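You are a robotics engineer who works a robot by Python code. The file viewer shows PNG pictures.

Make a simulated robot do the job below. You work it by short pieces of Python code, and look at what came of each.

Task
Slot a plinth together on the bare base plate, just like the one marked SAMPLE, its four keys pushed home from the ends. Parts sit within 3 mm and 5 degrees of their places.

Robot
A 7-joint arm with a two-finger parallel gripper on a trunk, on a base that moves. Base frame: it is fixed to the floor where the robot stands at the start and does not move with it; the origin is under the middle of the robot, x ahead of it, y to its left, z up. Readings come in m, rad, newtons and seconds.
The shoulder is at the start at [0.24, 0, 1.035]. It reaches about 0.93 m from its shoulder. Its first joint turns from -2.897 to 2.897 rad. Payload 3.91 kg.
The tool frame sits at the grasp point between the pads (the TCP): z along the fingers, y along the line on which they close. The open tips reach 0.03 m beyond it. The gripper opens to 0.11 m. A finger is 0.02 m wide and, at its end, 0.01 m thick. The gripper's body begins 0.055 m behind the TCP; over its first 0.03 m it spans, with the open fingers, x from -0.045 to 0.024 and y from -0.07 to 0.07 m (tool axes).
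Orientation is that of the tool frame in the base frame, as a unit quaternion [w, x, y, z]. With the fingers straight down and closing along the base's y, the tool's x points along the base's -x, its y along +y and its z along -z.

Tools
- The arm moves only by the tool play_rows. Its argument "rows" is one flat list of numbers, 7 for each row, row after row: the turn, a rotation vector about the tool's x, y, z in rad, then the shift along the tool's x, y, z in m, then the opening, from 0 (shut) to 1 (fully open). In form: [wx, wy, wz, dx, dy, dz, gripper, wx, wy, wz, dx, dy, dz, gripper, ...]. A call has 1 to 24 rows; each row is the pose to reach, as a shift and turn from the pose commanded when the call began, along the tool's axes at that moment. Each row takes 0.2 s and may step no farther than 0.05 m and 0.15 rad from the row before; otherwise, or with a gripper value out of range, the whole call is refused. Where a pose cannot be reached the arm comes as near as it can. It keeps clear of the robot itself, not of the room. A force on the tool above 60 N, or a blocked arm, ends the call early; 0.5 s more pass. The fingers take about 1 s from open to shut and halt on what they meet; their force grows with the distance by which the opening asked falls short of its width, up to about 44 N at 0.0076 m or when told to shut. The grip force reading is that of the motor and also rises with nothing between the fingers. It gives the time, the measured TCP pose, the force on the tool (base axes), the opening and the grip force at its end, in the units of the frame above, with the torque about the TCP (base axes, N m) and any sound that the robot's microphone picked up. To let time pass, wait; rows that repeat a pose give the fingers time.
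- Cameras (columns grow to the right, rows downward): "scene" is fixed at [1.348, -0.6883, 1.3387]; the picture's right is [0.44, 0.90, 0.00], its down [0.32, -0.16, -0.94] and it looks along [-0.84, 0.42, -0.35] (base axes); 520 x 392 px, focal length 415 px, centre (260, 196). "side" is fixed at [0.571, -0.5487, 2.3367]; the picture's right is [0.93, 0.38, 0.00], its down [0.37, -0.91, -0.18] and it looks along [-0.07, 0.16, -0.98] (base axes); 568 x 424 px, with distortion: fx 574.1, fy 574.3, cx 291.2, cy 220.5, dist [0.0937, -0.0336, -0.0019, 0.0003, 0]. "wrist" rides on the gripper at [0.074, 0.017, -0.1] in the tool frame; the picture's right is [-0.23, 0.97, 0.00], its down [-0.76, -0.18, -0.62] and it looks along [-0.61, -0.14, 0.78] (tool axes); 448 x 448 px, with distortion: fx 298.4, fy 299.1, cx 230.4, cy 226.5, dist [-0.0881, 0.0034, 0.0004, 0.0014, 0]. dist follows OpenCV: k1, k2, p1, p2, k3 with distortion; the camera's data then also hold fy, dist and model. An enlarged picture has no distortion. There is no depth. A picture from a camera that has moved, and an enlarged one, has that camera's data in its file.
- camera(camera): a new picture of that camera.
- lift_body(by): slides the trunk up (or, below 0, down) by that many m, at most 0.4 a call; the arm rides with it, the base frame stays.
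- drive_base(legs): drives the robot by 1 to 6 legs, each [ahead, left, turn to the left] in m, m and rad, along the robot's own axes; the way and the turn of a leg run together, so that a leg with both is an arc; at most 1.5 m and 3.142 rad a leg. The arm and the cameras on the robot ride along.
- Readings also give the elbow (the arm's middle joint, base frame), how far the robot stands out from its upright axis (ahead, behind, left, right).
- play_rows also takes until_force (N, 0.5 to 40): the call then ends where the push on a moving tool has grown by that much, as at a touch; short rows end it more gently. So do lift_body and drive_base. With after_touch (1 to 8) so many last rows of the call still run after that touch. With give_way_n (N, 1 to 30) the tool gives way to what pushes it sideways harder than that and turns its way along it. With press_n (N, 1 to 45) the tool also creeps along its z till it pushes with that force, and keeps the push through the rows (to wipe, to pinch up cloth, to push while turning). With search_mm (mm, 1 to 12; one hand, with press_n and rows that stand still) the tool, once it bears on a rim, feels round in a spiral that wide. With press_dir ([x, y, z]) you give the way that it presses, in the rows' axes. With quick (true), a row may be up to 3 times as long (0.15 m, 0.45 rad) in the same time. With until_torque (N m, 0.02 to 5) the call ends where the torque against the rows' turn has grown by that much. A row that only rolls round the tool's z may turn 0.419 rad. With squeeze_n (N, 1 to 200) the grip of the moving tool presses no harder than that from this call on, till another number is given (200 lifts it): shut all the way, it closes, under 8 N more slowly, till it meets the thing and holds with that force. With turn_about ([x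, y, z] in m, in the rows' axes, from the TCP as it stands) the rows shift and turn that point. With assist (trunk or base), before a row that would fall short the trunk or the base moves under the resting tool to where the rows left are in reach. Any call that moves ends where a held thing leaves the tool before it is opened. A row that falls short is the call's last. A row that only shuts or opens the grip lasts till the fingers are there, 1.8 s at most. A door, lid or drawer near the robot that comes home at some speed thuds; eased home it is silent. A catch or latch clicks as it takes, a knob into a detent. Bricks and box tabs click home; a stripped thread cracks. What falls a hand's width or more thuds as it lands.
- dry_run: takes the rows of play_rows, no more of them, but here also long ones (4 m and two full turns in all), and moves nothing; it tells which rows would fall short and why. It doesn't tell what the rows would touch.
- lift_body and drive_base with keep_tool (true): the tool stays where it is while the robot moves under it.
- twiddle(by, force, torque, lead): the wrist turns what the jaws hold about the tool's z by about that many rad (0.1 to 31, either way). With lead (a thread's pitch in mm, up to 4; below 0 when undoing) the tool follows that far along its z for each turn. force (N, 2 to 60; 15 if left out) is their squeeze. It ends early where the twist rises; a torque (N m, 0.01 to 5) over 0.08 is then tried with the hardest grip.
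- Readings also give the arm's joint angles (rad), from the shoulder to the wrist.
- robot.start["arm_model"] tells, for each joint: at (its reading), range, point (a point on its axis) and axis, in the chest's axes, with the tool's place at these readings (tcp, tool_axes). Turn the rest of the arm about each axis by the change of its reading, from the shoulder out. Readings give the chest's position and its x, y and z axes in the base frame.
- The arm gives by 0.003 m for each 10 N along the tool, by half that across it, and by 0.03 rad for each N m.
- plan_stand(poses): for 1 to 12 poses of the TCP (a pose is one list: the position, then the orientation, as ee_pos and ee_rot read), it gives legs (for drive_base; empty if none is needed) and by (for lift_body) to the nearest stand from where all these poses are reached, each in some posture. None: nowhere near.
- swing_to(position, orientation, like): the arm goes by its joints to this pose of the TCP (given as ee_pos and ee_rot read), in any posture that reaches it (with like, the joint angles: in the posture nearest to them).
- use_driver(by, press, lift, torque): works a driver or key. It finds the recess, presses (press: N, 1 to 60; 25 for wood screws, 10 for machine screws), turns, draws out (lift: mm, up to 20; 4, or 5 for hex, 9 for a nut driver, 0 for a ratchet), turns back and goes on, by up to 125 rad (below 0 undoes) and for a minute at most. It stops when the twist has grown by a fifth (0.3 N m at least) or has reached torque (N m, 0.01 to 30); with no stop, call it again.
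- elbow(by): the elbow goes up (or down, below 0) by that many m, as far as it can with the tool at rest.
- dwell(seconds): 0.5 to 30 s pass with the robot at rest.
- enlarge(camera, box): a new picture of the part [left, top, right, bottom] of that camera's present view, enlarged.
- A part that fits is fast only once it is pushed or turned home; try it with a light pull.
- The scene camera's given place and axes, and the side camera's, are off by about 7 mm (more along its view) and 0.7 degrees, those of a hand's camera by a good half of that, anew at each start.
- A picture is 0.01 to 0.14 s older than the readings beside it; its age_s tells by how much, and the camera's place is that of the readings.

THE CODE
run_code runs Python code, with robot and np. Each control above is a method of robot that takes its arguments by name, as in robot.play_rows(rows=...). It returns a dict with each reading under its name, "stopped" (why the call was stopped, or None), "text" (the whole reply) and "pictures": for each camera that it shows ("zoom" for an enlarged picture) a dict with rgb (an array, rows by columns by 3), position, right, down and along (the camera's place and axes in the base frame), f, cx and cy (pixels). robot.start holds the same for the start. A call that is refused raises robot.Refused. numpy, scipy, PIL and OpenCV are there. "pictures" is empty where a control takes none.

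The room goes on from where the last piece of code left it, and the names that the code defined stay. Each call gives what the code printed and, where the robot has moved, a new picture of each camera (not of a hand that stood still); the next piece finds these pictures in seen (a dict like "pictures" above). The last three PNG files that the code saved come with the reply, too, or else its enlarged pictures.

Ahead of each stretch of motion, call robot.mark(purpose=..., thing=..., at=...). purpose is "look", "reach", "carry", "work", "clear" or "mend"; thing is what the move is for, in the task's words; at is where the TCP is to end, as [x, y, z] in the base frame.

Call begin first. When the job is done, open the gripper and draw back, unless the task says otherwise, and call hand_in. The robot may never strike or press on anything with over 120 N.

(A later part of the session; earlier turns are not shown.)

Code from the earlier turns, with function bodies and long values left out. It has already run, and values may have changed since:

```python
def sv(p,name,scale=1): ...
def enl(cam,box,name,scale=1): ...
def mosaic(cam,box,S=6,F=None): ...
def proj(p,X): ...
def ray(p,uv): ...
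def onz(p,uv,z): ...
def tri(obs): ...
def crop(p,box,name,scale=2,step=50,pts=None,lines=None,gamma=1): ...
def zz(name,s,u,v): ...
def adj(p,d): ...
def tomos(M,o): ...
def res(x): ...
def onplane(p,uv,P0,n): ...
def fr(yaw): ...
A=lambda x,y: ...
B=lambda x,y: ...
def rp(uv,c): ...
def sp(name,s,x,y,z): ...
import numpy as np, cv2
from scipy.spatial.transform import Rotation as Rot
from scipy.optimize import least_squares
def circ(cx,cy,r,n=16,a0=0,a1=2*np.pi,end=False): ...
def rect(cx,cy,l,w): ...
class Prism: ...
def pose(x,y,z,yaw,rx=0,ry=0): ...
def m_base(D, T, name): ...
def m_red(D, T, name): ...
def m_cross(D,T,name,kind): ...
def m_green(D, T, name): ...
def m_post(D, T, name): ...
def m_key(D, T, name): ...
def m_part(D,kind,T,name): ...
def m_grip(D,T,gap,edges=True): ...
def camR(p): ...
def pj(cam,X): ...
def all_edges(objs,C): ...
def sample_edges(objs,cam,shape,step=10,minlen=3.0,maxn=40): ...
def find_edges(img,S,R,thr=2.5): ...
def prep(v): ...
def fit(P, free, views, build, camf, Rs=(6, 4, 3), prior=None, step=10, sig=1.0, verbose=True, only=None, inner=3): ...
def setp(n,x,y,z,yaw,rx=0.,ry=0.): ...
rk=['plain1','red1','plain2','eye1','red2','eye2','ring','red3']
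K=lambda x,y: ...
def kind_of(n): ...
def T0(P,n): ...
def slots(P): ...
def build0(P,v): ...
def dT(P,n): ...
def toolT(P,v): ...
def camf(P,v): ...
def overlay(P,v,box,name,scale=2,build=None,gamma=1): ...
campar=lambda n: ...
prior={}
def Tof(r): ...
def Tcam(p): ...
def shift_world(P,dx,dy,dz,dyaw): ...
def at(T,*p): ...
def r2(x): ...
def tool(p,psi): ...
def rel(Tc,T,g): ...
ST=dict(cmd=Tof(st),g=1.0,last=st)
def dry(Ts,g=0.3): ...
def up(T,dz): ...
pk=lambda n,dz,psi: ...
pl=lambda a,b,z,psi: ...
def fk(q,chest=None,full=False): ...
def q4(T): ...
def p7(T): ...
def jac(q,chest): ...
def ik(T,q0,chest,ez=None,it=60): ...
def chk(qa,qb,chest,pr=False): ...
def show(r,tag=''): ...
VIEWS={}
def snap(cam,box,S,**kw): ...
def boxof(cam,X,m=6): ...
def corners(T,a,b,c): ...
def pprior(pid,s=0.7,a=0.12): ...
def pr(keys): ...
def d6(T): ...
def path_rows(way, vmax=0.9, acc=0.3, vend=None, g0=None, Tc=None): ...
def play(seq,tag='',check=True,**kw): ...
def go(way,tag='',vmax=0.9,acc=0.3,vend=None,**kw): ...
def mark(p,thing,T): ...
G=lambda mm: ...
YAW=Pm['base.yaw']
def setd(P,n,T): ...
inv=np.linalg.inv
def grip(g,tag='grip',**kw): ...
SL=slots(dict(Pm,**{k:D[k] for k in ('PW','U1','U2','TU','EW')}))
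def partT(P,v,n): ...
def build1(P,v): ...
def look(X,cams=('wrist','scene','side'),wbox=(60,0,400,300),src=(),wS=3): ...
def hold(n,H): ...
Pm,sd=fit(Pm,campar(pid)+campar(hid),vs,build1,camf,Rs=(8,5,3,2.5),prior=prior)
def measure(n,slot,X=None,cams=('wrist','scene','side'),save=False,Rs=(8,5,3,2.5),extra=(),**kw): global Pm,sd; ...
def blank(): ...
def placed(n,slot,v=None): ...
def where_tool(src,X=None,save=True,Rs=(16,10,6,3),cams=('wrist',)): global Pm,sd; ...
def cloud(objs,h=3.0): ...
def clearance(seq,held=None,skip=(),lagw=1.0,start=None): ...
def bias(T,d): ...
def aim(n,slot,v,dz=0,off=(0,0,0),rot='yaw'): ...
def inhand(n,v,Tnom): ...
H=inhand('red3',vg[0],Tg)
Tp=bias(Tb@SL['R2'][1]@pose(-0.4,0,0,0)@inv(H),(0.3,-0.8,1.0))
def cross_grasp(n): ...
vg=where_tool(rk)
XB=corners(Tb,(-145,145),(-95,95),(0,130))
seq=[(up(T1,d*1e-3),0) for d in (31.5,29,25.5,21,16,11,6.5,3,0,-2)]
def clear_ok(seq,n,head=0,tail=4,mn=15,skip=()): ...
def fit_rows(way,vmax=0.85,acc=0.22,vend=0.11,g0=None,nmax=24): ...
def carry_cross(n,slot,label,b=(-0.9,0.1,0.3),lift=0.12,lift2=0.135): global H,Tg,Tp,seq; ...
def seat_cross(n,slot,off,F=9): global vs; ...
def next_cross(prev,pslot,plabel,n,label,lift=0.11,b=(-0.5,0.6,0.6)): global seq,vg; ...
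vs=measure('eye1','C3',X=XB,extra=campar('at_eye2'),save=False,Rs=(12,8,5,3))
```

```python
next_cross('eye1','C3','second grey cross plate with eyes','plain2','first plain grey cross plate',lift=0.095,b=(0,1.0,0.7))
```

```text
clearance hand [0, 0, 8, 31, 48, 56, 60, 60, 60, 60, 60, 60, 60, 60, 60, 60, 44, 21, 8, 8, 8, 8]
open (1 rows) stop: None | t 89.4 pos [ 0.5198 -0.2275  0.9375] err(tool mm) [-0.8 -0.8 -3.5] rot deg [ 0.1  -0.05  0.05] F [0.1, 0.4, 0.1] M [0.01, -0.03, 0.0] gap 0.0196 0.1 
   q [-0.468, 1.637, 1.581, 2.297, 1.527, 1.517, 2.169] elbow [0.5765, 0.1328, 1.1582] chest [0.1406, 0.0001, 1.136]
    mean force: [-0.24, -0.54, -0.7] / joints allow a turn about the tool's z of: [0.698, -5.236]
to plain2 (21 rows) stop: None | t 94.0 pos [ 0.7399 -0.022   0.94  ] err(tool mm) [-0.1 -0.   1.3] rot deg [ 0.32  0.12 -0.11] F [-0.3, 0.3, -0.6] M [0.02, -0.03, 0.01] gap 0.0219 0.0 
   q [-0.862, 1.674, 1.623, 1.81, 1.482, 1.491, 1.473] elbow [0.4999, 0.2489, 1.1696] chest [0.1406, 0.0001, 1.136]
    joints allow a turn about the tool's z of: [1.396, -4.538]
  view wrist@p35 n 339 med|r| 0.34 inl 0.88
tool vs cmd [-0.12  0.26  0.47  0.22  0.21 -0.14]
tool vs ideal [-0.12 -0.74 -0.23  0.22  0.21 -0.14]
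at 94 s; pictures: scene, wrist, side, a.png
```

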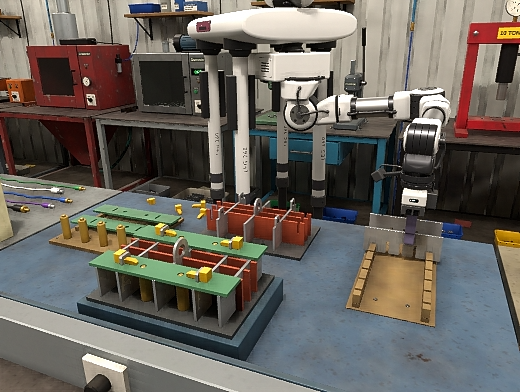

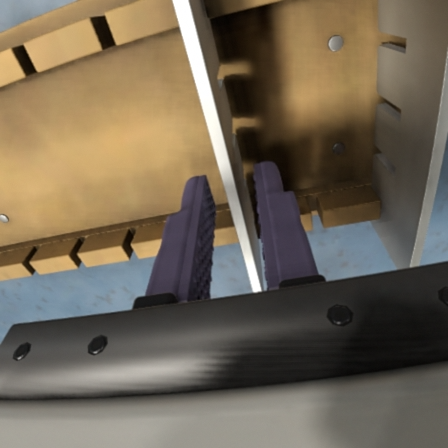

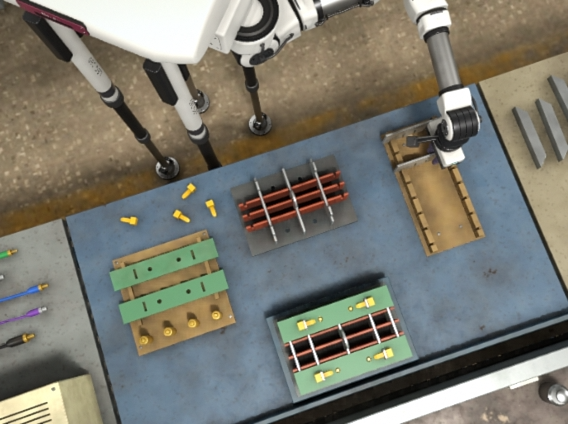

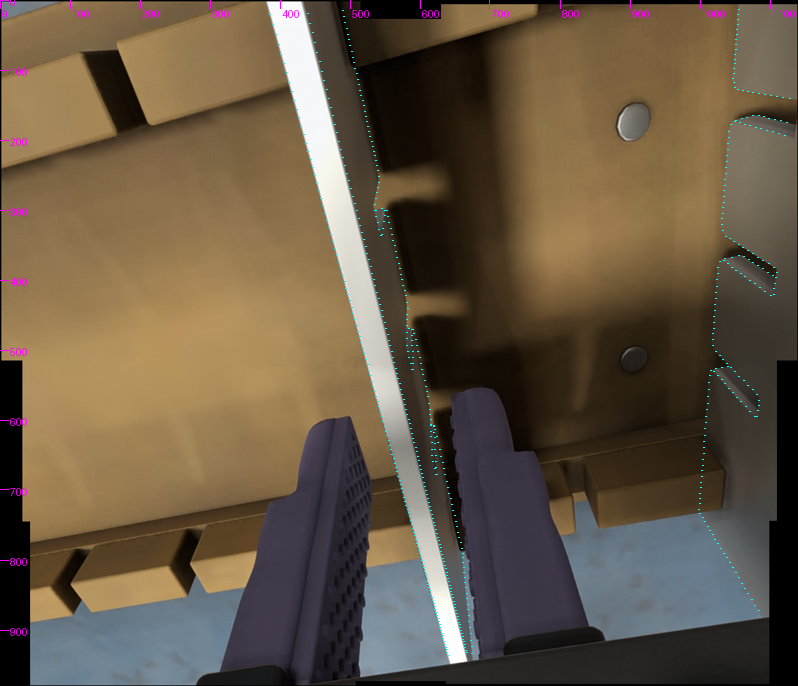

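```python
carry_cross('plain2','C4','first plain grey cross plate',lift=0.095,lift2=0.11,b=(-1.0,-0.4,0.0))
vs=measure('plain2','C4',X=XB,extra=campar('at_eye1')+campar('at_red1')+campar('at_red2')+campar('at_red3'),save=False,Rs=(12,8,5,3))
for n in ('eye1','red1','red2','red3'): pr(campar('at_'+n))
overlay(Pm,vs[0],None,'a.png',0.7,build=build1)
```

```text
grip (1 rows) stop: None | t 95.0 pos [ 0.7399 -0.0218  0.9399] err(tool mm) [-0.3  0.1  1.4] rot deg [0.   0.   0.15] F [-0.8, 1.5, 0.0] M [-0.08, 0.3, -0.18] gap 0.0047 44.1 
   q [-0.859, 1.674, 1.625, 1.806, 1.482, 1.494, 1.478] elbow [0.501, 0.2465, 1.1713] chest [0.1404, 0.0001, 1.1361]
    mean force: [-0.69, 0.6, 0.19] / joints allow a turn about the tool's z of: [1.396, -4.538]
 clearance part [60, 60, 60, 60, 60, 60, 60, 60, 60, 60, 60, 60, 59, 54, 50, 48, 47, 43, 34, 22, 12, 7, 7]
 clearance hand [60, 60, 60, 60, 60, 60, 60, 60, 60, 60, 60, 60, 60, 60, 60, 60, 60, 60, 60, 57, 50, 47, 47]
carry plain2 (22 rows) stop: None | t 99.7 pos [ 0.5539 -0.197   1.0029] err(tool mm) [ 0.4  0.2 -0.4] rot deg [ 0.05  0.1  -0.31] F [0.0, 0.5, -3.3] M [-0.05, -0.03, -0.02] gap 0.0047 43.8 
   q [-0.571, 1.696, 1.417, 2.238, 1.377, 1.613, 2.313] elbow [0.5593, 0.1621, 1.1856] chest [0.1408, 0.0001, 1.136]
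    joints allow a turn about the tool's z of: [0.698, -5.411]
  view wrist@p37 n 1061 med|r| 0.26 inl 0.99
  view scene@p37 n 1818 med|r| 0.19 inl 0.97
  view side@p37 n 1868 med|r| 0.19 inl 0.94
tool vs cmd [-0.73  0.64  0.51 -0.04  0.12 -0.2 ]  in hand [-0.01 -0.13  0.26  0.03 -0.12  0.  ]
part vs slot [-0.38  0.55 65.78  0.07  0.01  0.26]
at_eye1.0 -0.57(0.16), at_eye1.1 0.13(0.09), at_eye1.2 0.62(0.14), at_eye1.3 -0.00(0.08), at_eye1.4 -0.01(0.12), at_eye1.5 0.04(0.05)
at_red1.0 -0.32(0.09), at_red1.1 -0.01(0.09), at_red1.2 0.46(0.09), at_red1.3 0.06(0.10), at_red1.4 -0.00(0.06), at_red1.5 0.30(0.04)
at_red2.0 -0.26(0.09), at_red2.1 -0.04(0.09), at_red2.2 0.46(0.08), at_red2.3 0.03(0.10), at_red2.4 -0.00(0.06), at_red2.5 0.28(0.04)
at_red3.0 -0.22(0.07), at_red3.1 -0.05(0.09), at_red3.2 0.39(0.07), at_red3.3 0.02(0.10), at_red3.4 0.00(0.05), at_red3.5 0.25(0.03)
at 100 s; pictures: scene, wrist, side, a.png
```

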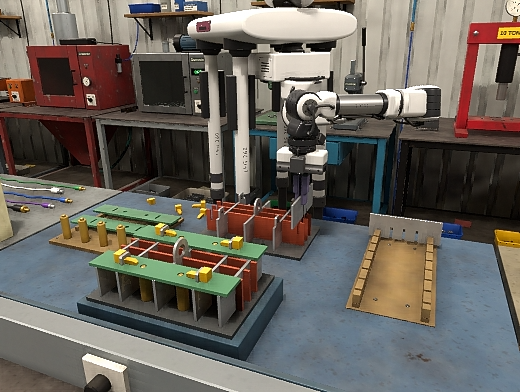

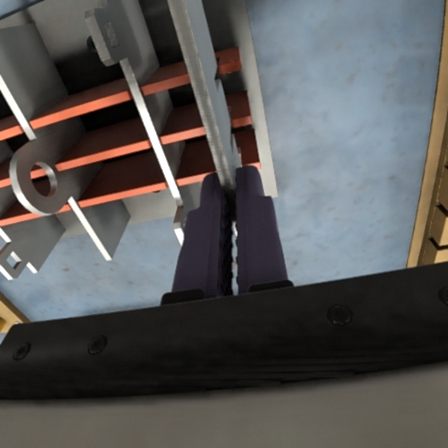

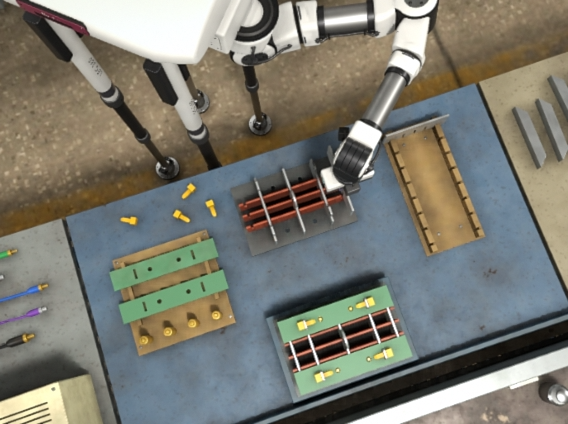

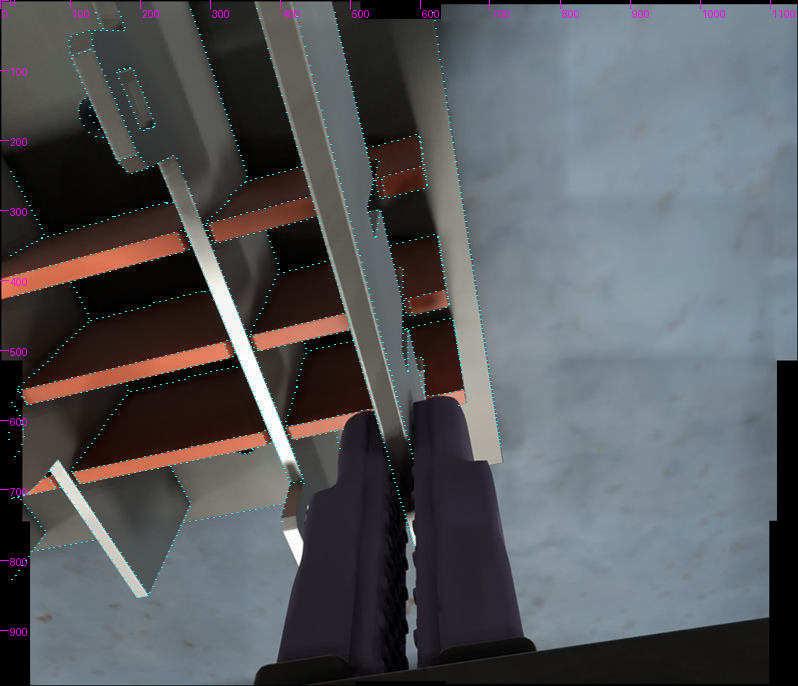

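```python
r=seat_cross('plain2','C4',(-0.65,-0.25,0))
```

```text
seat plain2 (18 rows) stop: None | t 103.5 pos [ 0.553  -0.1978  0.9372] err(tool mm) [ 0.2 -0.2 -2. ] rot deg [ 0.05  0.1  -0.31] F [3.0, -1.3, 3.2] M [0.38, 0.3, -0.09] gap 0.0047 44.2 
   q [-0.567, 1.625, 1.576, 2.262, 1.532, 1.534, 2.299] elbow [0.5601, 0.1653, 1.1563] chest [0.1406, 0.0003, 1.1362]
    joints allow a turn about the tool's z of: [0.698, -5.236]
  view wrist@p38 n 786 med|r| 0.28 inl 0.98
  view scene@p38 n 1658 med|r| 0.20 inl 0.97
tool vs cmd [-0.66  0.29 -1.45 -0.13  0.14 -0.15]  in hand [-0.17 -0.18  0.14  0.03 -0.22 -0.04]
part vs slot [-0.91 -0.51  0.35  0.17 -0.07  0.16]
at 104 s; pictures: scene, wrist, side, a.png, b.png
```

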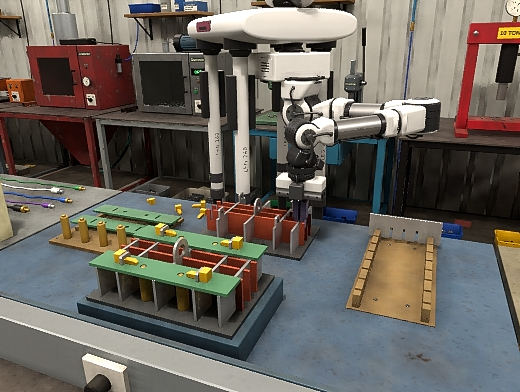

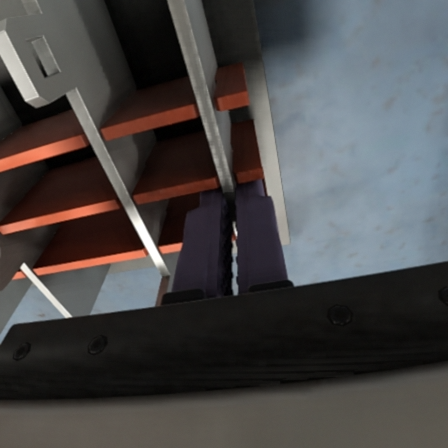

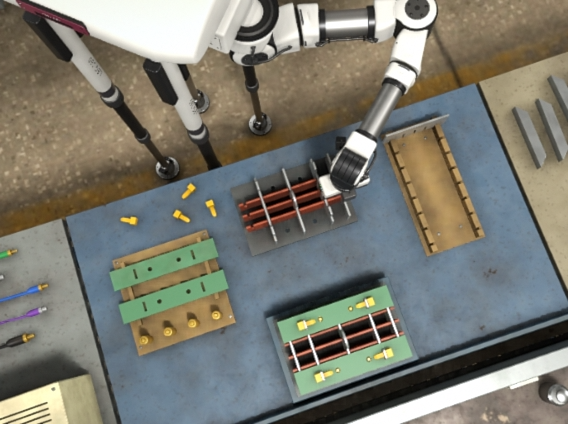

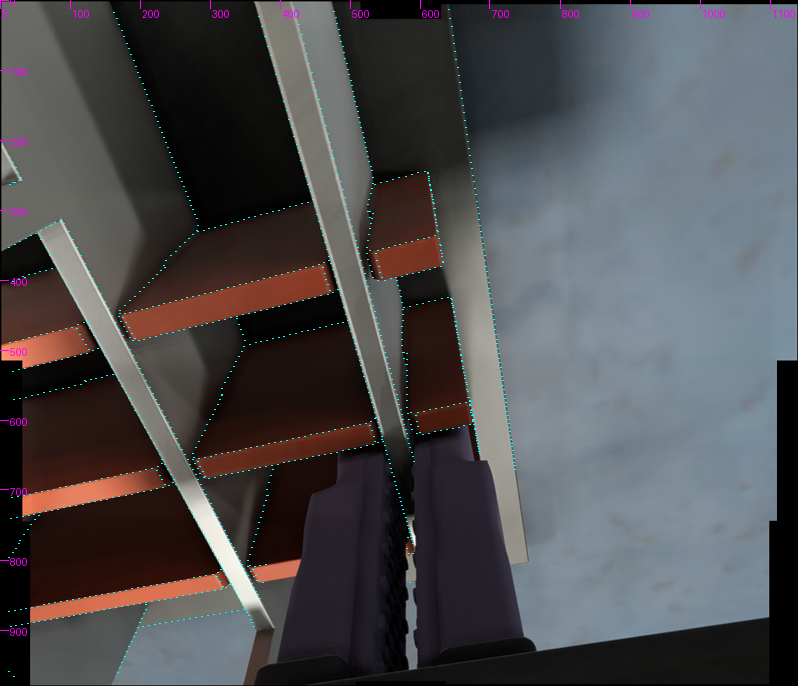

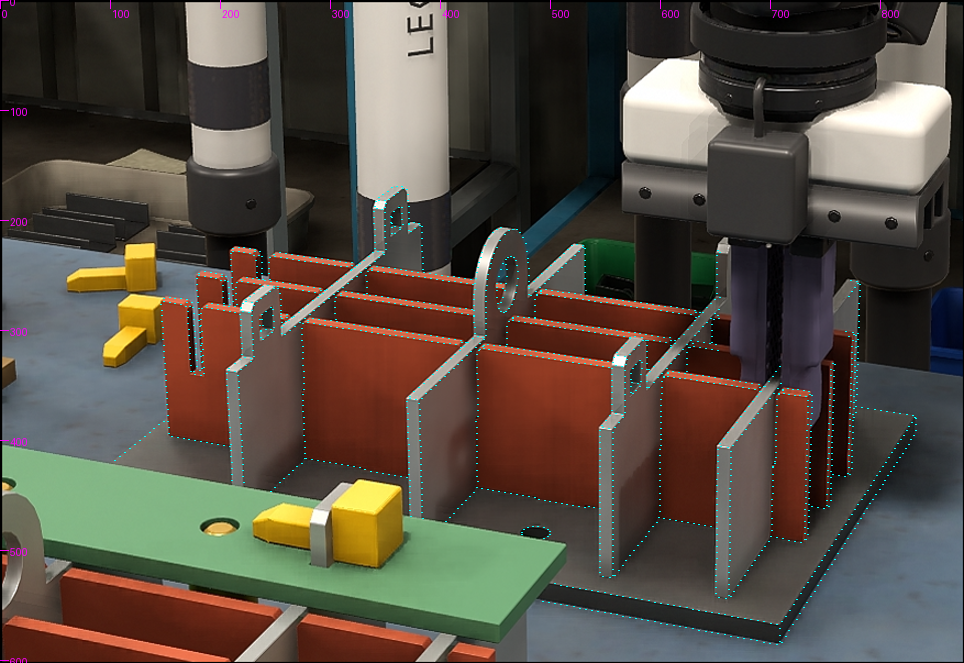

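```python
next_cross('plain2','C4','first plain grey cross plate','plain1','second plain grey cross plate',lift=0.09,b=(0,0.4,0.5))
```

```text
clearance hand [1, 1, 9, 36, 60, 60, 60, 60, 60, 60, 60, 60, 60, 60, 60, 60, 43, 21, 8, 8, 8, 8]
open (1 rows) stop: None | t 104.5 pos [ 0.5531 -0.198   0.9372] err(tool mm) [-0.  -0.3 -2. ] rot deg [ 0.05  0.1  -0.31] F [0.7, 0.0, 0.0] M [0.0, 0.02, -0.04] gap 0.0195 0.1 
   q [-0.567, 1.625, 1.576, 2.26, 1.532, 1.532, 2.299] elbow [0.5601, 0.1653, 1.1563] chest [0.1406, 0.0001, 1.1361]
    mean force: [0.06, 0.01, -0.83] / joints allow a turn about the tool's z of: [0.698, -5.411]
to plain1 (21 rows) stop: None | t 109.0 pos [0.6836 0.0428 0.9422] err(tool mm) [-0.8  1.1 -1.1] rot deg [-0.25  0.03  0.15] F [-0.2, -0.4, 0.1] M [0.0, 0.02, 0.0] gap 0.0216 0.1 
   q [-1.096, 1.667, 1.604, 2.007, 1.496, 1.503, 1.517] elbow [0.4347, 0.3017, 1.1673] chest [0.1406, 0.0001, 1.136]
    joints allow a turn about the tool's z of: [1.396, -4.538]
  view wrist@p40 n 188 med|r| 0.32 inl 0.90
tool vs cmd [ 0.26  1.13 -0.71 -0.18  0.11  0.28]
tool vs ideal [ 0.26  0.73 -1.21 -0.18  0.11  0.28]
at 109 s; pictures: scene, wrist, side, a.png
```

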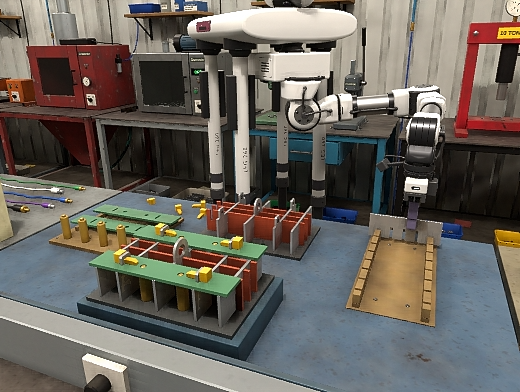

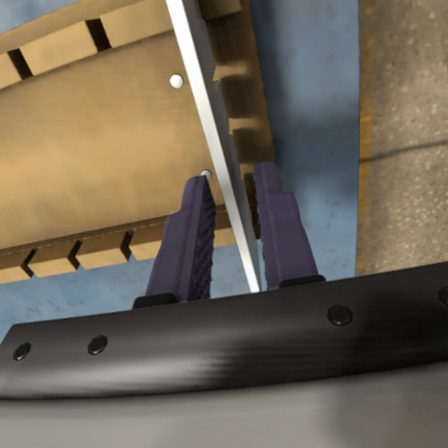

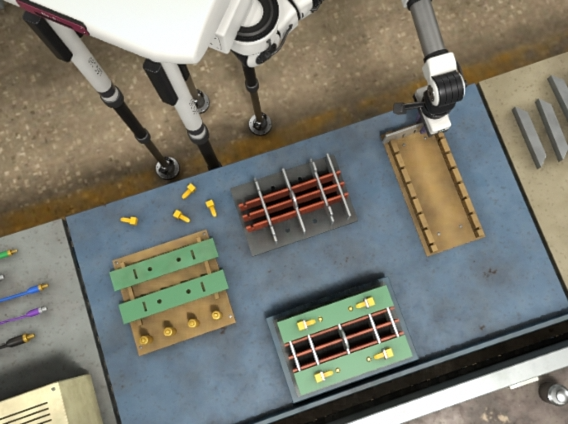

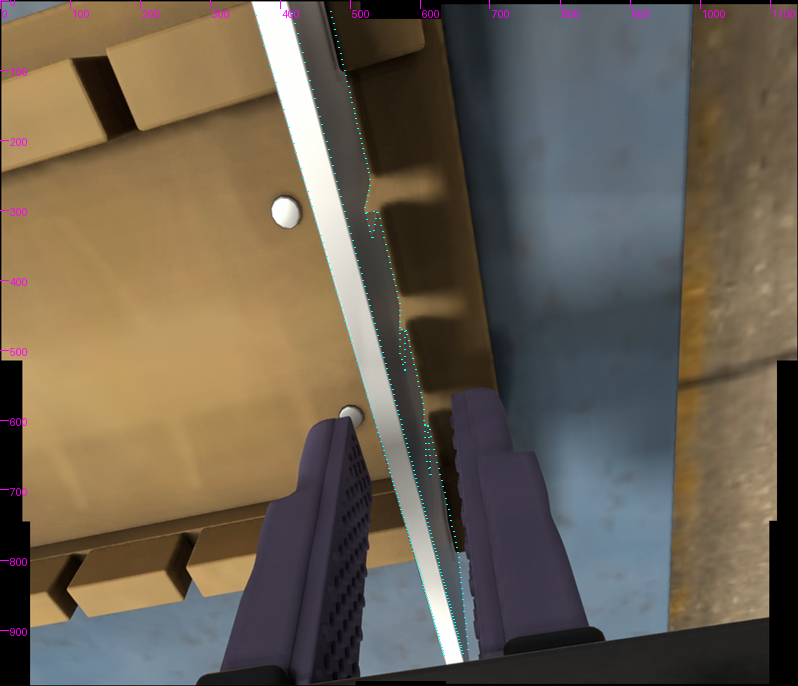

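```python
carry_cross('plain1','C0','second plain grey cross plate',lift=0.12,lift2=0.135,b=(-0.8,0.2,0.0))
vs=measure('plain1','C0',X=XB,extra=campar('at_plain2')+campar('at_eye2')+campar('at_red1')+campar('at_red2')+campar('at_red3'),save=False,Rs=(12,8,5,3))
for n in ('plain2','eye2','red1','red2','red3'): pr(campar('at_'+n))
overlay(Pm,vs[0],None,'a.png',0.7,build=build1)
```

```text
grip (1 rows) stop: None | t 109.8 pos [0.6836 0.0427 0.9423] err(tool mm) [-0.7  1.  -1.2] rot deg [-0.15  0.07  0.26] F [0.7, -0.7, 0.5] M [-0.01, -0.06, 0.03] gap 0.0048 44.8 
   q [-1.098, 1.667, 1.604, 2.007, 1.496, 1.503, 1.517] elbow [0.4347, 0.3017, 1.1673] chest [0.1406, 0.0001, 1.136]
    mean force: [0.04, -0.1, 0.19] / joints allow a turn about the tool's z of: [1.396, -4.538]
 clearance part [60, 60, 60, 60, 60, 60, 60, 60, 60, 57, 49, 47, 47, 41, 36, 40, 51, 50, 46, 38, 23, 12, 7, 7]
 clearance hand [60, 60, 60, 60, 60, 60, 60, 60, 60, 60, 60, 60, 60, 60, 60, 60, 60, 60, 60, 60, 58, 52, 48, 48]
carry plain1 (23 rows) stop: None | t 114.7 pos [ 0.3738 -0.3572  1.0025] err(tool mm) [-0.6 -0.2  0.9] rot deg [-0.2  -0.16 -0.18] F [-0.3, 0.2, -4.1] M [-0.02, -0.03, -0.02] gap 0.0047 43.8 
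   q [0.082, 1.85, 1.499, 2.206, 1.306, 1.466, 1.709] elbow [0.5833, -0.061, 1.2353] chest [0.1408, -0.0001, 1.136]
    joints allow a turn about the tool's z of: [1.222, -4.712]
  view wrist@p42 n 968 med|r| 0.27 inl 0.98
  view scene@p42 n 2022 med|r| 0.20 inl 0.97
  view side@p42 n 1663 med|r| 0.19 inl 0.93
tool vs cmd [-2.24  0.    0.8  -0.19 -0.14 -0.11]  in hand [ 0.08 -0.19  0.86  0.01 -0.05  0.05]
part vs slot [ 1.95 -0.54 66.03  0.19 -0.19  0.21]
at_plain2.0 -0.63(0.23), at_plain2.1 -0.59(0.12), at_plain2.2 0.64(0.17), at_plain2.3 -0.08(0.14), at_plain2.4 0.03(0.17), at_plain2.5 0.17(0.06)
at_eye2.0 0.57(0.17), at_eye2.1 -0.35(0.10), at_eye2.2 0.47(0.12), at_eye2.3 -0.10(0.10), at_eye2.4 0.01(0.11), at_eye2.5 0.10(0.05)
at_red1.0 -0.40(0.10), at_red1.1 0.01(0.09), at_red1.2 0.44(0.09), at_red1.3 0.06(0.09), at_red1.4 -0.01(0.06), at_red1.5 0.30(0.04)
at_red2.0 -0.31(0.09), at_red2.1 -0.06(0.09), at_red2.2 0.46(0.08), at_red2.3 0.01(0.10), at_red2.4 0.01(0.06), at_red2.5 0.30(0.04)
at_red3.0 -0.20(0.08), at_red3.1 -0.03(0.09), at_red3.2 0.42(0.07), at_red3.3 0.04(0.10), at_red3.4 0.01(0.05), at_red3.5 0.29(0.04)
at 115 s; pictures: scene, wrist, side, a.png
```

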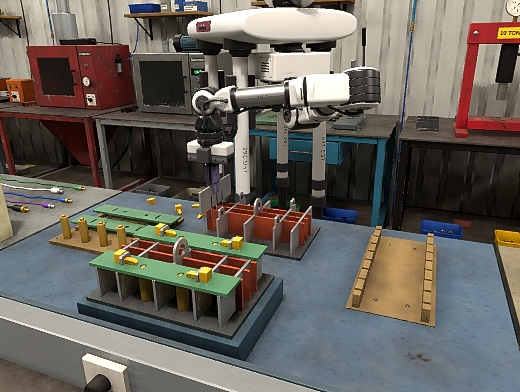

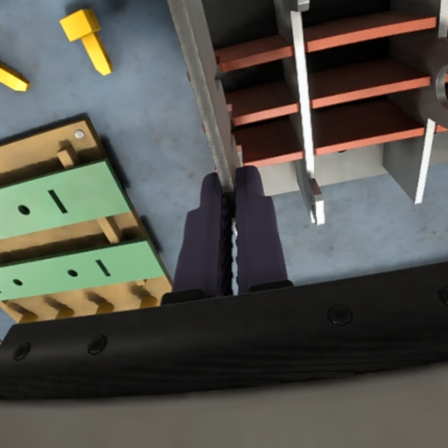

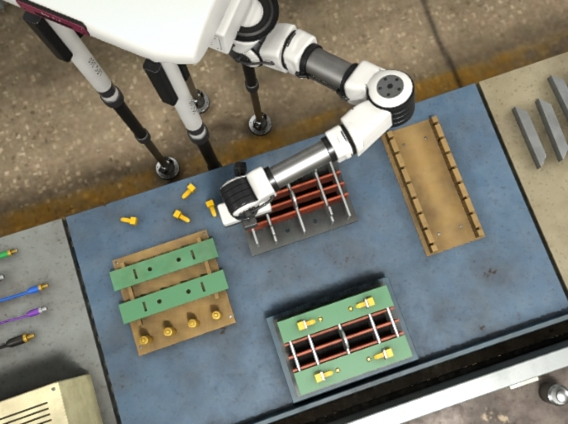

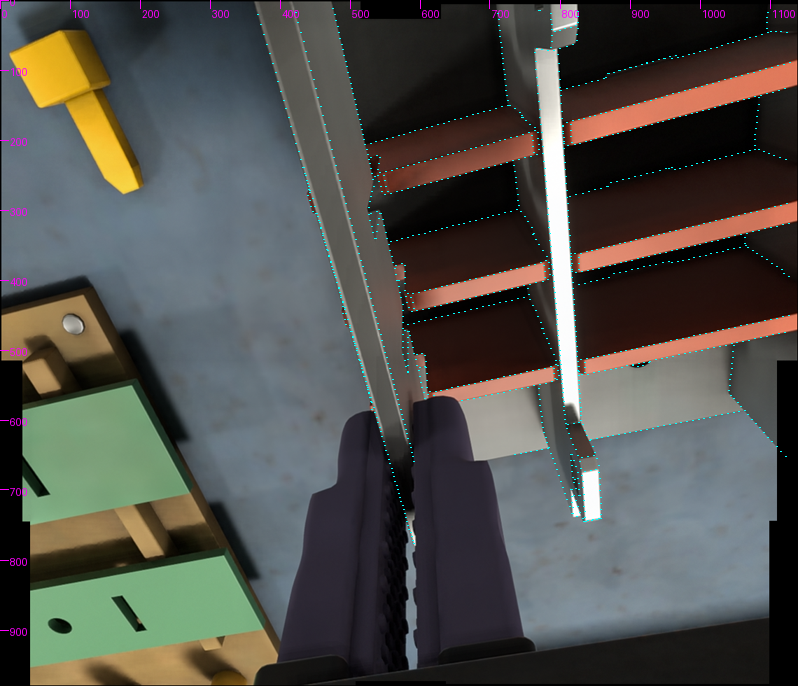

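```python
r=seat_cross('plain1','C0',(0.55,-0.35,0))
```

```text
seat plain1 (18 rows) stop: None | t 118.6 pos [ 0.3732 -0.357   0.9372] err(tool mm) [-1.5 -0.7 -1.3] rot deg [-0.06  0.15 -0.07] F [2.4, -0.5, 2.7] M [-0.14, -0.14, 0.08] gap 0.0047 43.7 
   q [0.106, 1.775, 1.653, 2.229, 1.456, 1.384, 1.677] elbow [0.588, -0.0712, 1.2031] chest [0.1406, 0.0002, 1.1362]
    joints allow a turn about the tool's z of: [1.222, -4.712]
  view wrist@p43 n 811 med|r| 0.36 inl 0.97
  view scene@p43 n 1815 med|r| 0.21 inl 0.97
tool vs cmd [-2.5  -0.19 -0.97 -0.01  0.15 -0.15]  in hand [-0.29 -0.21  0.96  0.01 -0.17 -0.01]
part vs slot [ 0.08 -0.79  0.44  0.03 -0.02  0.19]
at 119 s; pictures: scene, wrist, side, a.png, b.png
```

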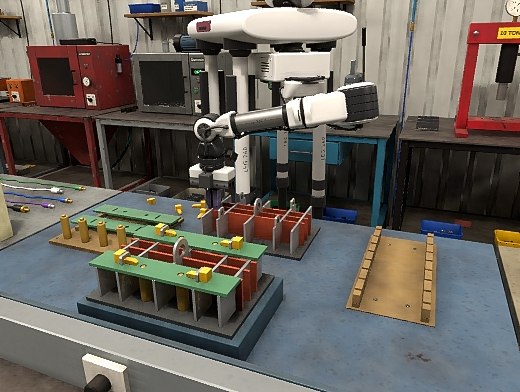

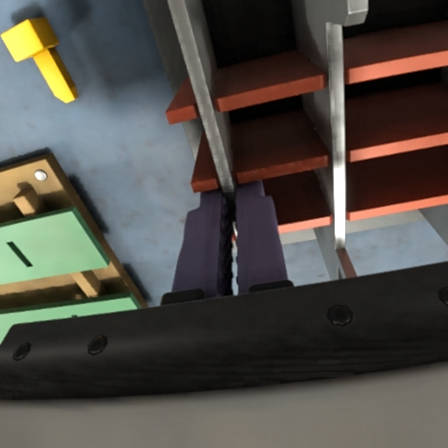

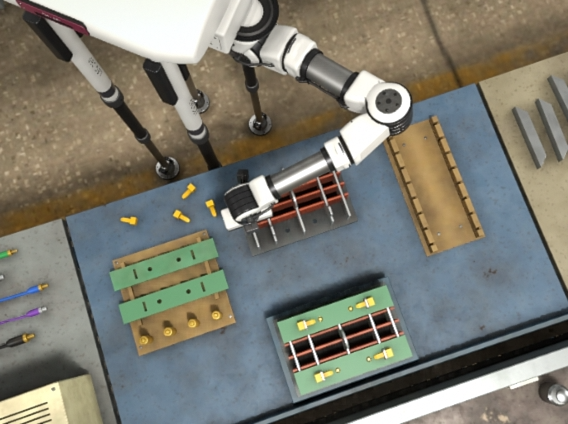

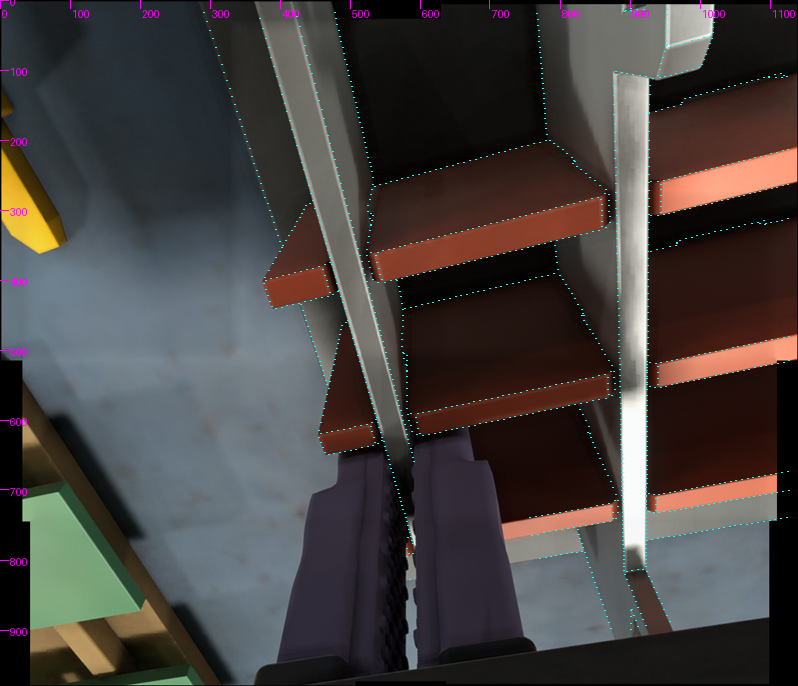

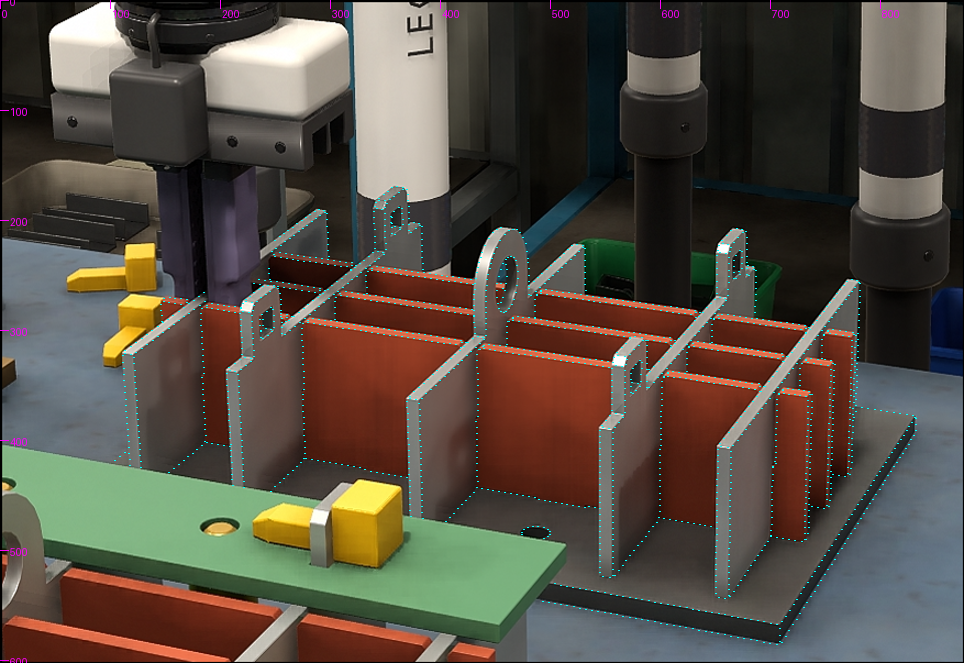

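```python
rows_=[]
for v in VIEWS.values():
    if v['cam']=='wrist': rows_.append((v['pid'],v['cmd'],v['tcp'],toolT(Pm,v)))
def resG(x,which):
    Gm=pose(500+x[0],-250+x[1],0,x[2])@pose(-500,250,0,0); out=[]
    for pid,c,rd,f in rows_:
        e=inv(c if which=='cmd' else rd)@Gm@f
        out.append(e[:2,3]*1000-x[3:5])
    return np.concatenate(out)
for which in ('cmd','read'):
    s=least_squares(resG,np.zeros(5),args=(which,),loss='soft_l1'); print(which,s.x,'rms',np.sqrt(np.mean(s.fun**2)))
    if which=='cmd': xG=s.x.copy(); print(np.round(s.fun.reshape(-1,2).T,1))
print('yaw err',np.mean([d6(inv(c)@f)[5] for _,c,rd,f in rows_]),np.mean([d6(inv(rd)@f)[5] for _,c,rd,f in rows_]))
GM=pose(500+xG[0],-250+xG[1],0,xG[2])@pose(-500,250,0,0)
def tocmd(T,sag=0.3):
    R=T.copy(); R[:3,3]=(GM@T)[:3,3]; return bias(R,(xG[3],xG[4],0)) @ np.eye(4) if sag==0 else up(bias(R,(xG[3],xG[4],0)),sag*1e-3)
def lean(T,deg):
    M=np.eye(4); M[:3,:3]=Rot.from_euler('y',deg,degrees=True).as_matrix(); return T@M
A2=YAW+90
def post_grasp(n,deg=0):
    T=lean(tool(at(T0(Pm,n),0,0,52),A2),-deg); return T@pose(0,0,-20,0)
for n,dg in (('post4',0),('post3',0),('post2',0),('post1',0),('post1',10),('post1',15)):
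    T=tocmd(post_grasp(n,dg)); print(n,dg,np.round(T[:3,3],3),np.round(T[:3,2],2),dry([up(ST['cmd'],0.1),up(T,0.08),T,up(T,0.1)]))
```

```text
cmd [-0.7664  0.6684 -0.2736 -0.0335  0.0059] rms 0.38482144401340657
[[-0.8  0.2 -0.  -0.2  0.  -0.1  0.4  0.6  0.2 -0.7 -0.2 -0.2  0.6  0.1 -0.1  0.4  0.6  0.   0.4 -0.1 -0.1 -0.  -0.   0.  -0.  -0.4 -0.7]
 [-0.1 -0.5 -0.7  0.2  0.2 -0.4  0.7  0.3 -0.5 -0.4 -0.3  0.2 -0.   0.2  0.3  0.3  0.1  0.1  0.9 -0.6 -0.2 -0.3  0.5  0.2  0.6 -0.1 -0.3]]
read [-1.1708  0.684  -0.2625  0.3538  0.0549] rms 0.5437459404247699
yaw err -0.010370370370370375 0.038148148148148146
post4 0 [ 0.388 -0.601  0.94 ] [ 0.  0. -1.] every row is in reach
post3 0 [ 0.343 -0.641  0.94 ] [ 0.  0. -1.] every row is in reach
post2 0 [ 0.298 -0.68   0.94 ] [ 0.  0. -1.] every row is in reach
post1 0 [ 0.253 -0.72   0.94 ] [ 0.  0. -1.] would fall short: row 4 (row 4: the arm is stretched; short by 0.021 m and 0.0 rad; no clear posture reaches the last pose from here; it does with the base -0.071 m ahead and -0.071 to the left; it does with the tool turned by [-0.349, 0.401, 0.0] rad about the base axes; with assist the robot looks for a place from which the rows are in reach)
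post1 10 [ 0.25  -0.717  0.94 ] [ 0.11 -0.13 -0.98] every row is in reach
post1 15 [ 0.249 -0.716  0.94 ] [ 0.17 -0.19 -0.97] every row is in reach
at 119 s; pictures: scene, wrist, side
```

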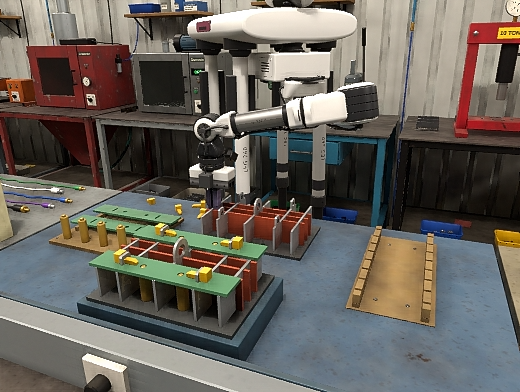

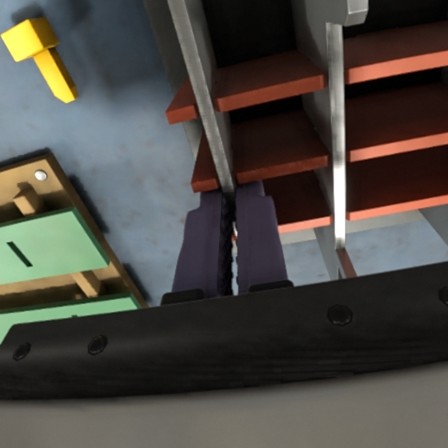

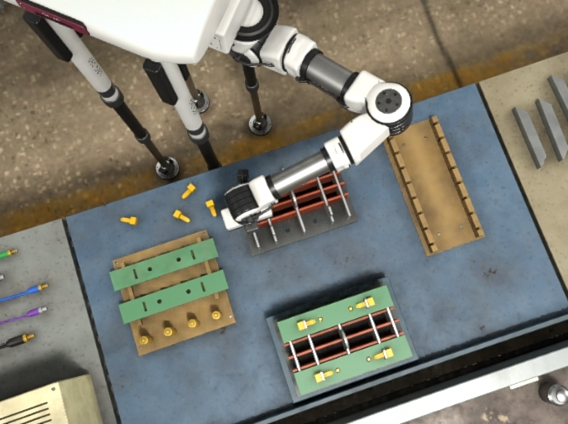

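```python
placed('plain1','C0',vs[0])
P_old=dict(Pm)
Pm=shift_world(Pm,xG[0],xG[1],0,xG[2]); Pm={k:float(v) for k,v in Pm.items()}
setd(Pm,'wrist',pose(0,0,0,-xG[2])@dT(P_old,'wrist'))
Tb=T0(Pm,'base'); YAW=Pm['base.yaw']; A1=YAW+180; A2=YAW+90
XB=corners(Tb,(-145,145),(-95,95),(0,130))
POSTS=['post%d'%i for i in (1,2,3,4)]; LEFT=POSTS+['green1','green2']+['key%d'%i for i in (1,2,3,4)]
Tc=ST['cmd'].copy(); Tg=up(post_grasp('post4'),0.0003)
seq=fit_rows([(up(Tc,0.075),G(20),0.03),(up(Tg,0.065),G(38),0.03),(Tg,G(38),0)],vmax=0.85,acc=0.25,vend=0.13,g0=G(20))
# widen as soon as the fingers are out
seq=[(T,G(38) if i>=4 else G(20)) for i,(T,g) in enumerate(seq)]
clear_ok(seq,None,head=4,tail=5,mn=12)
mark('clear','second plain grey cross plate',up(Tc,0.06))
grip(G(20),'open')
mark('reach','first brass post',Tg)
play(seq,'to post4')
XP=corners(T0(Pm,'post4'),(-150,40),(-40,40),(0,100))
vg=where_tool(LEFT,X=corners(T0(Pm,'post4'),(-30,30),(-30,30),(0,100)))
print('tool vs ideal',d6(inv(post_grasp('post4'))@toolT(Pm,vg[0])))
```

```text
clearance hand [1, 1, 7, 28, 43, 53, 60, 59, 43, 31, 18, 9, 9, 9, 9]
open (1 rows) stop: None | t 119.8 pos [ 0.3732 -0.357   0.9372] err(tool mm) [-1.5 -0.7 -1.3] rot deg [-0.06  0.15 -0.07] F [0.0, 0.0, -0.3] M [-0.02, -0.07, 0.0] gap 0.0198 0.1 
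   q [0.106, 1.775, 1.653, 2.231, 1.456, 1.382, 1.677] elbow [0.588, -0.0712, 1.2031] chest [0.1406, 0.0001, 1.136]
    mean force: [0.18, 0.27, -0.65] / joints allow a turn about the tool's z of: [1.222, -4.712]
to post4 (14 rows) stop: None | t 122.9 pos [ 0.3871 -0.6022  0.9412] err(tool mm) [ 0.3 -1.5 -0.8] rot deg [ 0.    0.   -0.13] F [0.7, -0.1, 0.5] M [0.01, -0.02, -0.01] gap 0.0373 0.1 
   q [0.696, 1.689, 1.705, 1.283, 1.417, 1.478, 2.03] elbow [0.4933, -0.2588, 1.1749] chest [0.1406, 0.0001, 1.136]
    joints allow a turn about the tool's z of: [0.873, -5.236]
  view wrist@p45 n 363 med|r| 0.34 inl 0.85
tool vs cmd [ 0.76 -1.19  0.37 -0.04  0.03 -0.17]
tool vs ideal [ 0.76 -1.19  0.07 -0.04  0.03 -0.17]
at 123 s; pictures: scene, wrist, side, a.png
```

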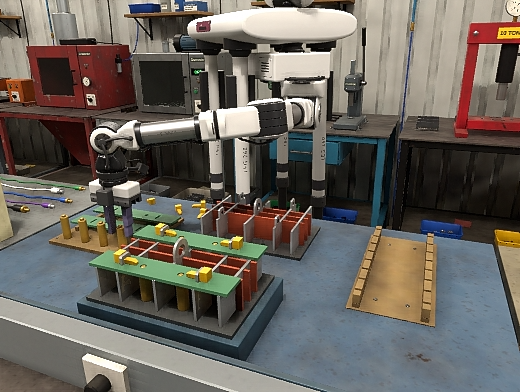

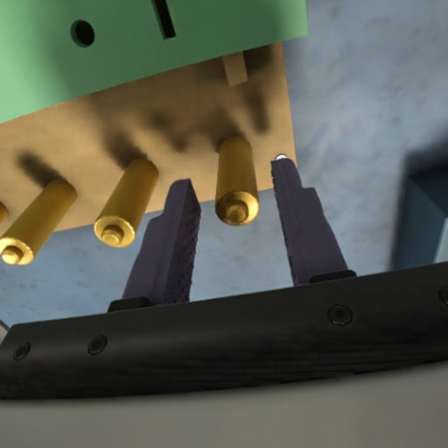

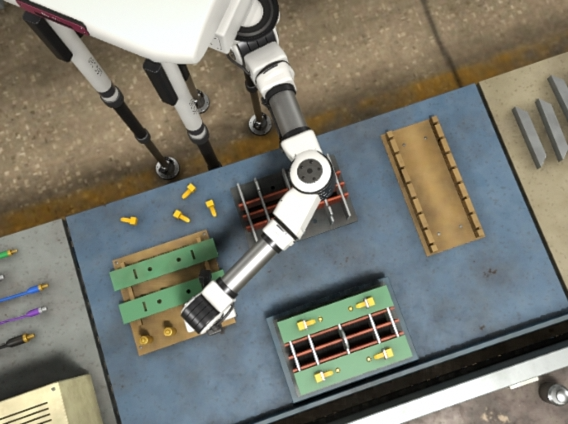

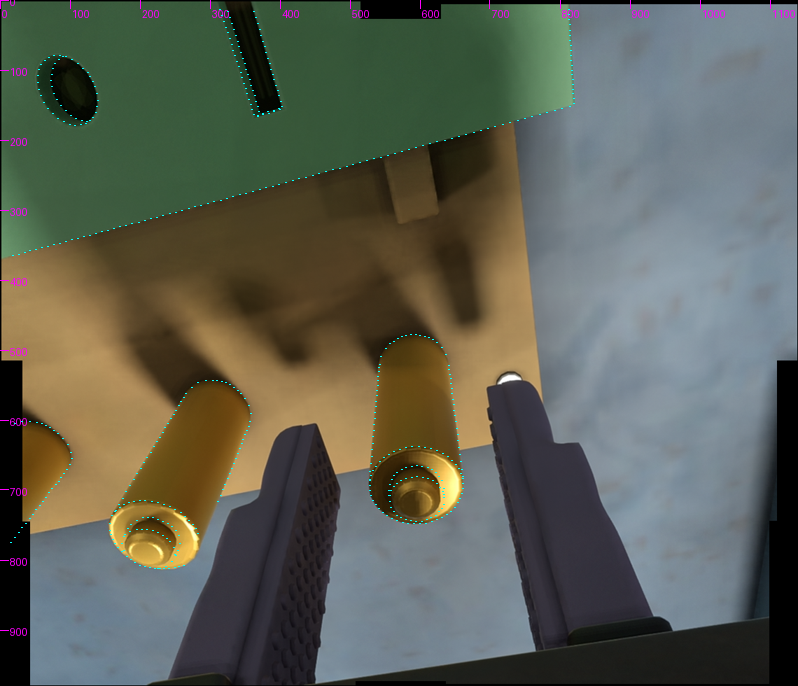

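```python
Pm['PPR']=5.0
def m_post(D,T,name):
    return [Prism(name,[circ(0,0,D['PR'],24)],1.0,D['PH']-1.0,T,smooth=(0,),cyl=D['PR']),Prism(name+'_pin',[circ(0,0,D['PPR'],16)],D['PH']+0.2,D['PH']+D['PPH'],T,smooth=(0,),cyl=D['PPR'],edges=False),
            Prism(name+'_foot',[circ(0,0,D['PPR'],16)],-D.get('PFH',5),-0.2,T,smooth=(0,),cyl=D['PPR'],edges=False)]
def take_post(n,deg=0):
    global Tg,H
    e=inv(post_grasp(n,deg))@toolT(Pm,vg[0])
    Tg=ST['cmd']@pose(0,-0.85*e[1,3]*1000,0,0) if abs(e[1,3])>0.0006 else ST['cmd'].copy()
    H=inv(toolT(Pm,vg[0]))@T0(Pm,n); H0=inv(post_grasp(n,deg))@T0(Pm,n); H[1,3]=0; H[:3,:3]=H0[:3,:3]
    r=play(([(Tg,G(31))] if abs(e[1,3])>0.0006 else [])+[(Tg,0.0)],'grip',check=False); assert 0.016<r['finger_gap']<0.022
    hid=hold(n,H); prior[hid+'.5']=(0,0.01)
def post_place(n,slot,deg=0):
    # same heading of the hand as at the grasp
    Tw=Tb@SL[slot][1]; Tw[:3,:3]=T0(Pm,n)[:3,:3]
    return Tw@inv(H)
def carry_post(n,slot,label,lift=0.10,lift2=0.115,hov=0.0115):
    global Tp,seq
    Tp=up(post_place(n,slot),0.0003)
    seq=fit_rows([(up(Tg,lift),0,0.05),(up(Tp,lift2),0,0.04),(up(Tp,hov),0,0)],g0=0)
    clear_ok(seq,n,head=2,tail=5,mn=11)
    mark('carry',label,Tp); play(seq,'carry '+n)
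take_post('post4')
carry_post('post4','P2','first brass post',lift=0.07)
vs=measure('post4','P2',X=corners(Tb,(-80,125),(-95,0),(0,90)),save=True,Rs=(12,8,5,3))
```

```text
grip (2 rows) stop: None | t 124.1 pos [ 0.3889 -0.6007  0.9401] err(tool mm) [ 0.2 -0.2  0.3] rot deg [ 0.    0.   -0.13] F [-1.2, 0.9, -0.4] M [0.0, 0.04, -0.04] gap 0.0192 44.0 
   q [0.695, 1.689, 1.703, 1.283, 1.419, 1.478, 2.032] elbow [0.4943, -0.2572, 1.1763] chest [0.1406, 0.0001, 1.136]
    joints allow a turn about the tool's z of: [0.873, -5.236]
 clearance part [41, 41, 43, 52, 57, 60, 58, 48, 36, 38, 40, 33, 19, 17, 17, 13, 8, 7]
 clearance hand [26, 31, 34, 54, 60, 60, 60, 60, 60, 60, 60, 54, 30, 16, 15, 10, 7, 7]
carry post4 (17 rows) stop: None | t 127.9 pos [ 0.5199 -0.2861  0.951 ] err(tool mm) [ 0.3 -1.4 -1.1] rot deg [ 0.    0.   -0.13] F [0.2, 0.5, -1.5] M [0.02, 0.01, 0.0] gap 0.0192 44.1 
   q [-0.286, 1.724, 1.6, 2.162, 1.459, 1.461, 2.126] elbow [0.589, 0.0705, 1.1908] chest [0.1407, 0.0003, 1.1378]
    joints allow a turn about the tool's z of: [0.873, -5.236]
  view wrist@p47 n 1208 med|r| 0.41 inl 0.97
  view scene@p47 n 1470 med|r| 0.21 inl 0.98
  view side@p47 n 902 med|r| 0.36 inl 0.92
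tool vs cmd [-0.33 -0.69  0.57 -0.04 -0.02 -0.18]  in hand [-0.42  0.32  0.15  0.36  0.1  -0.  ]
part vs slot [ -0.74   0.16  11.38   0.37  -0.08 -41.16]
at 128 s; pictures: scene, wrist, side, a.png, b.png, c.png
```

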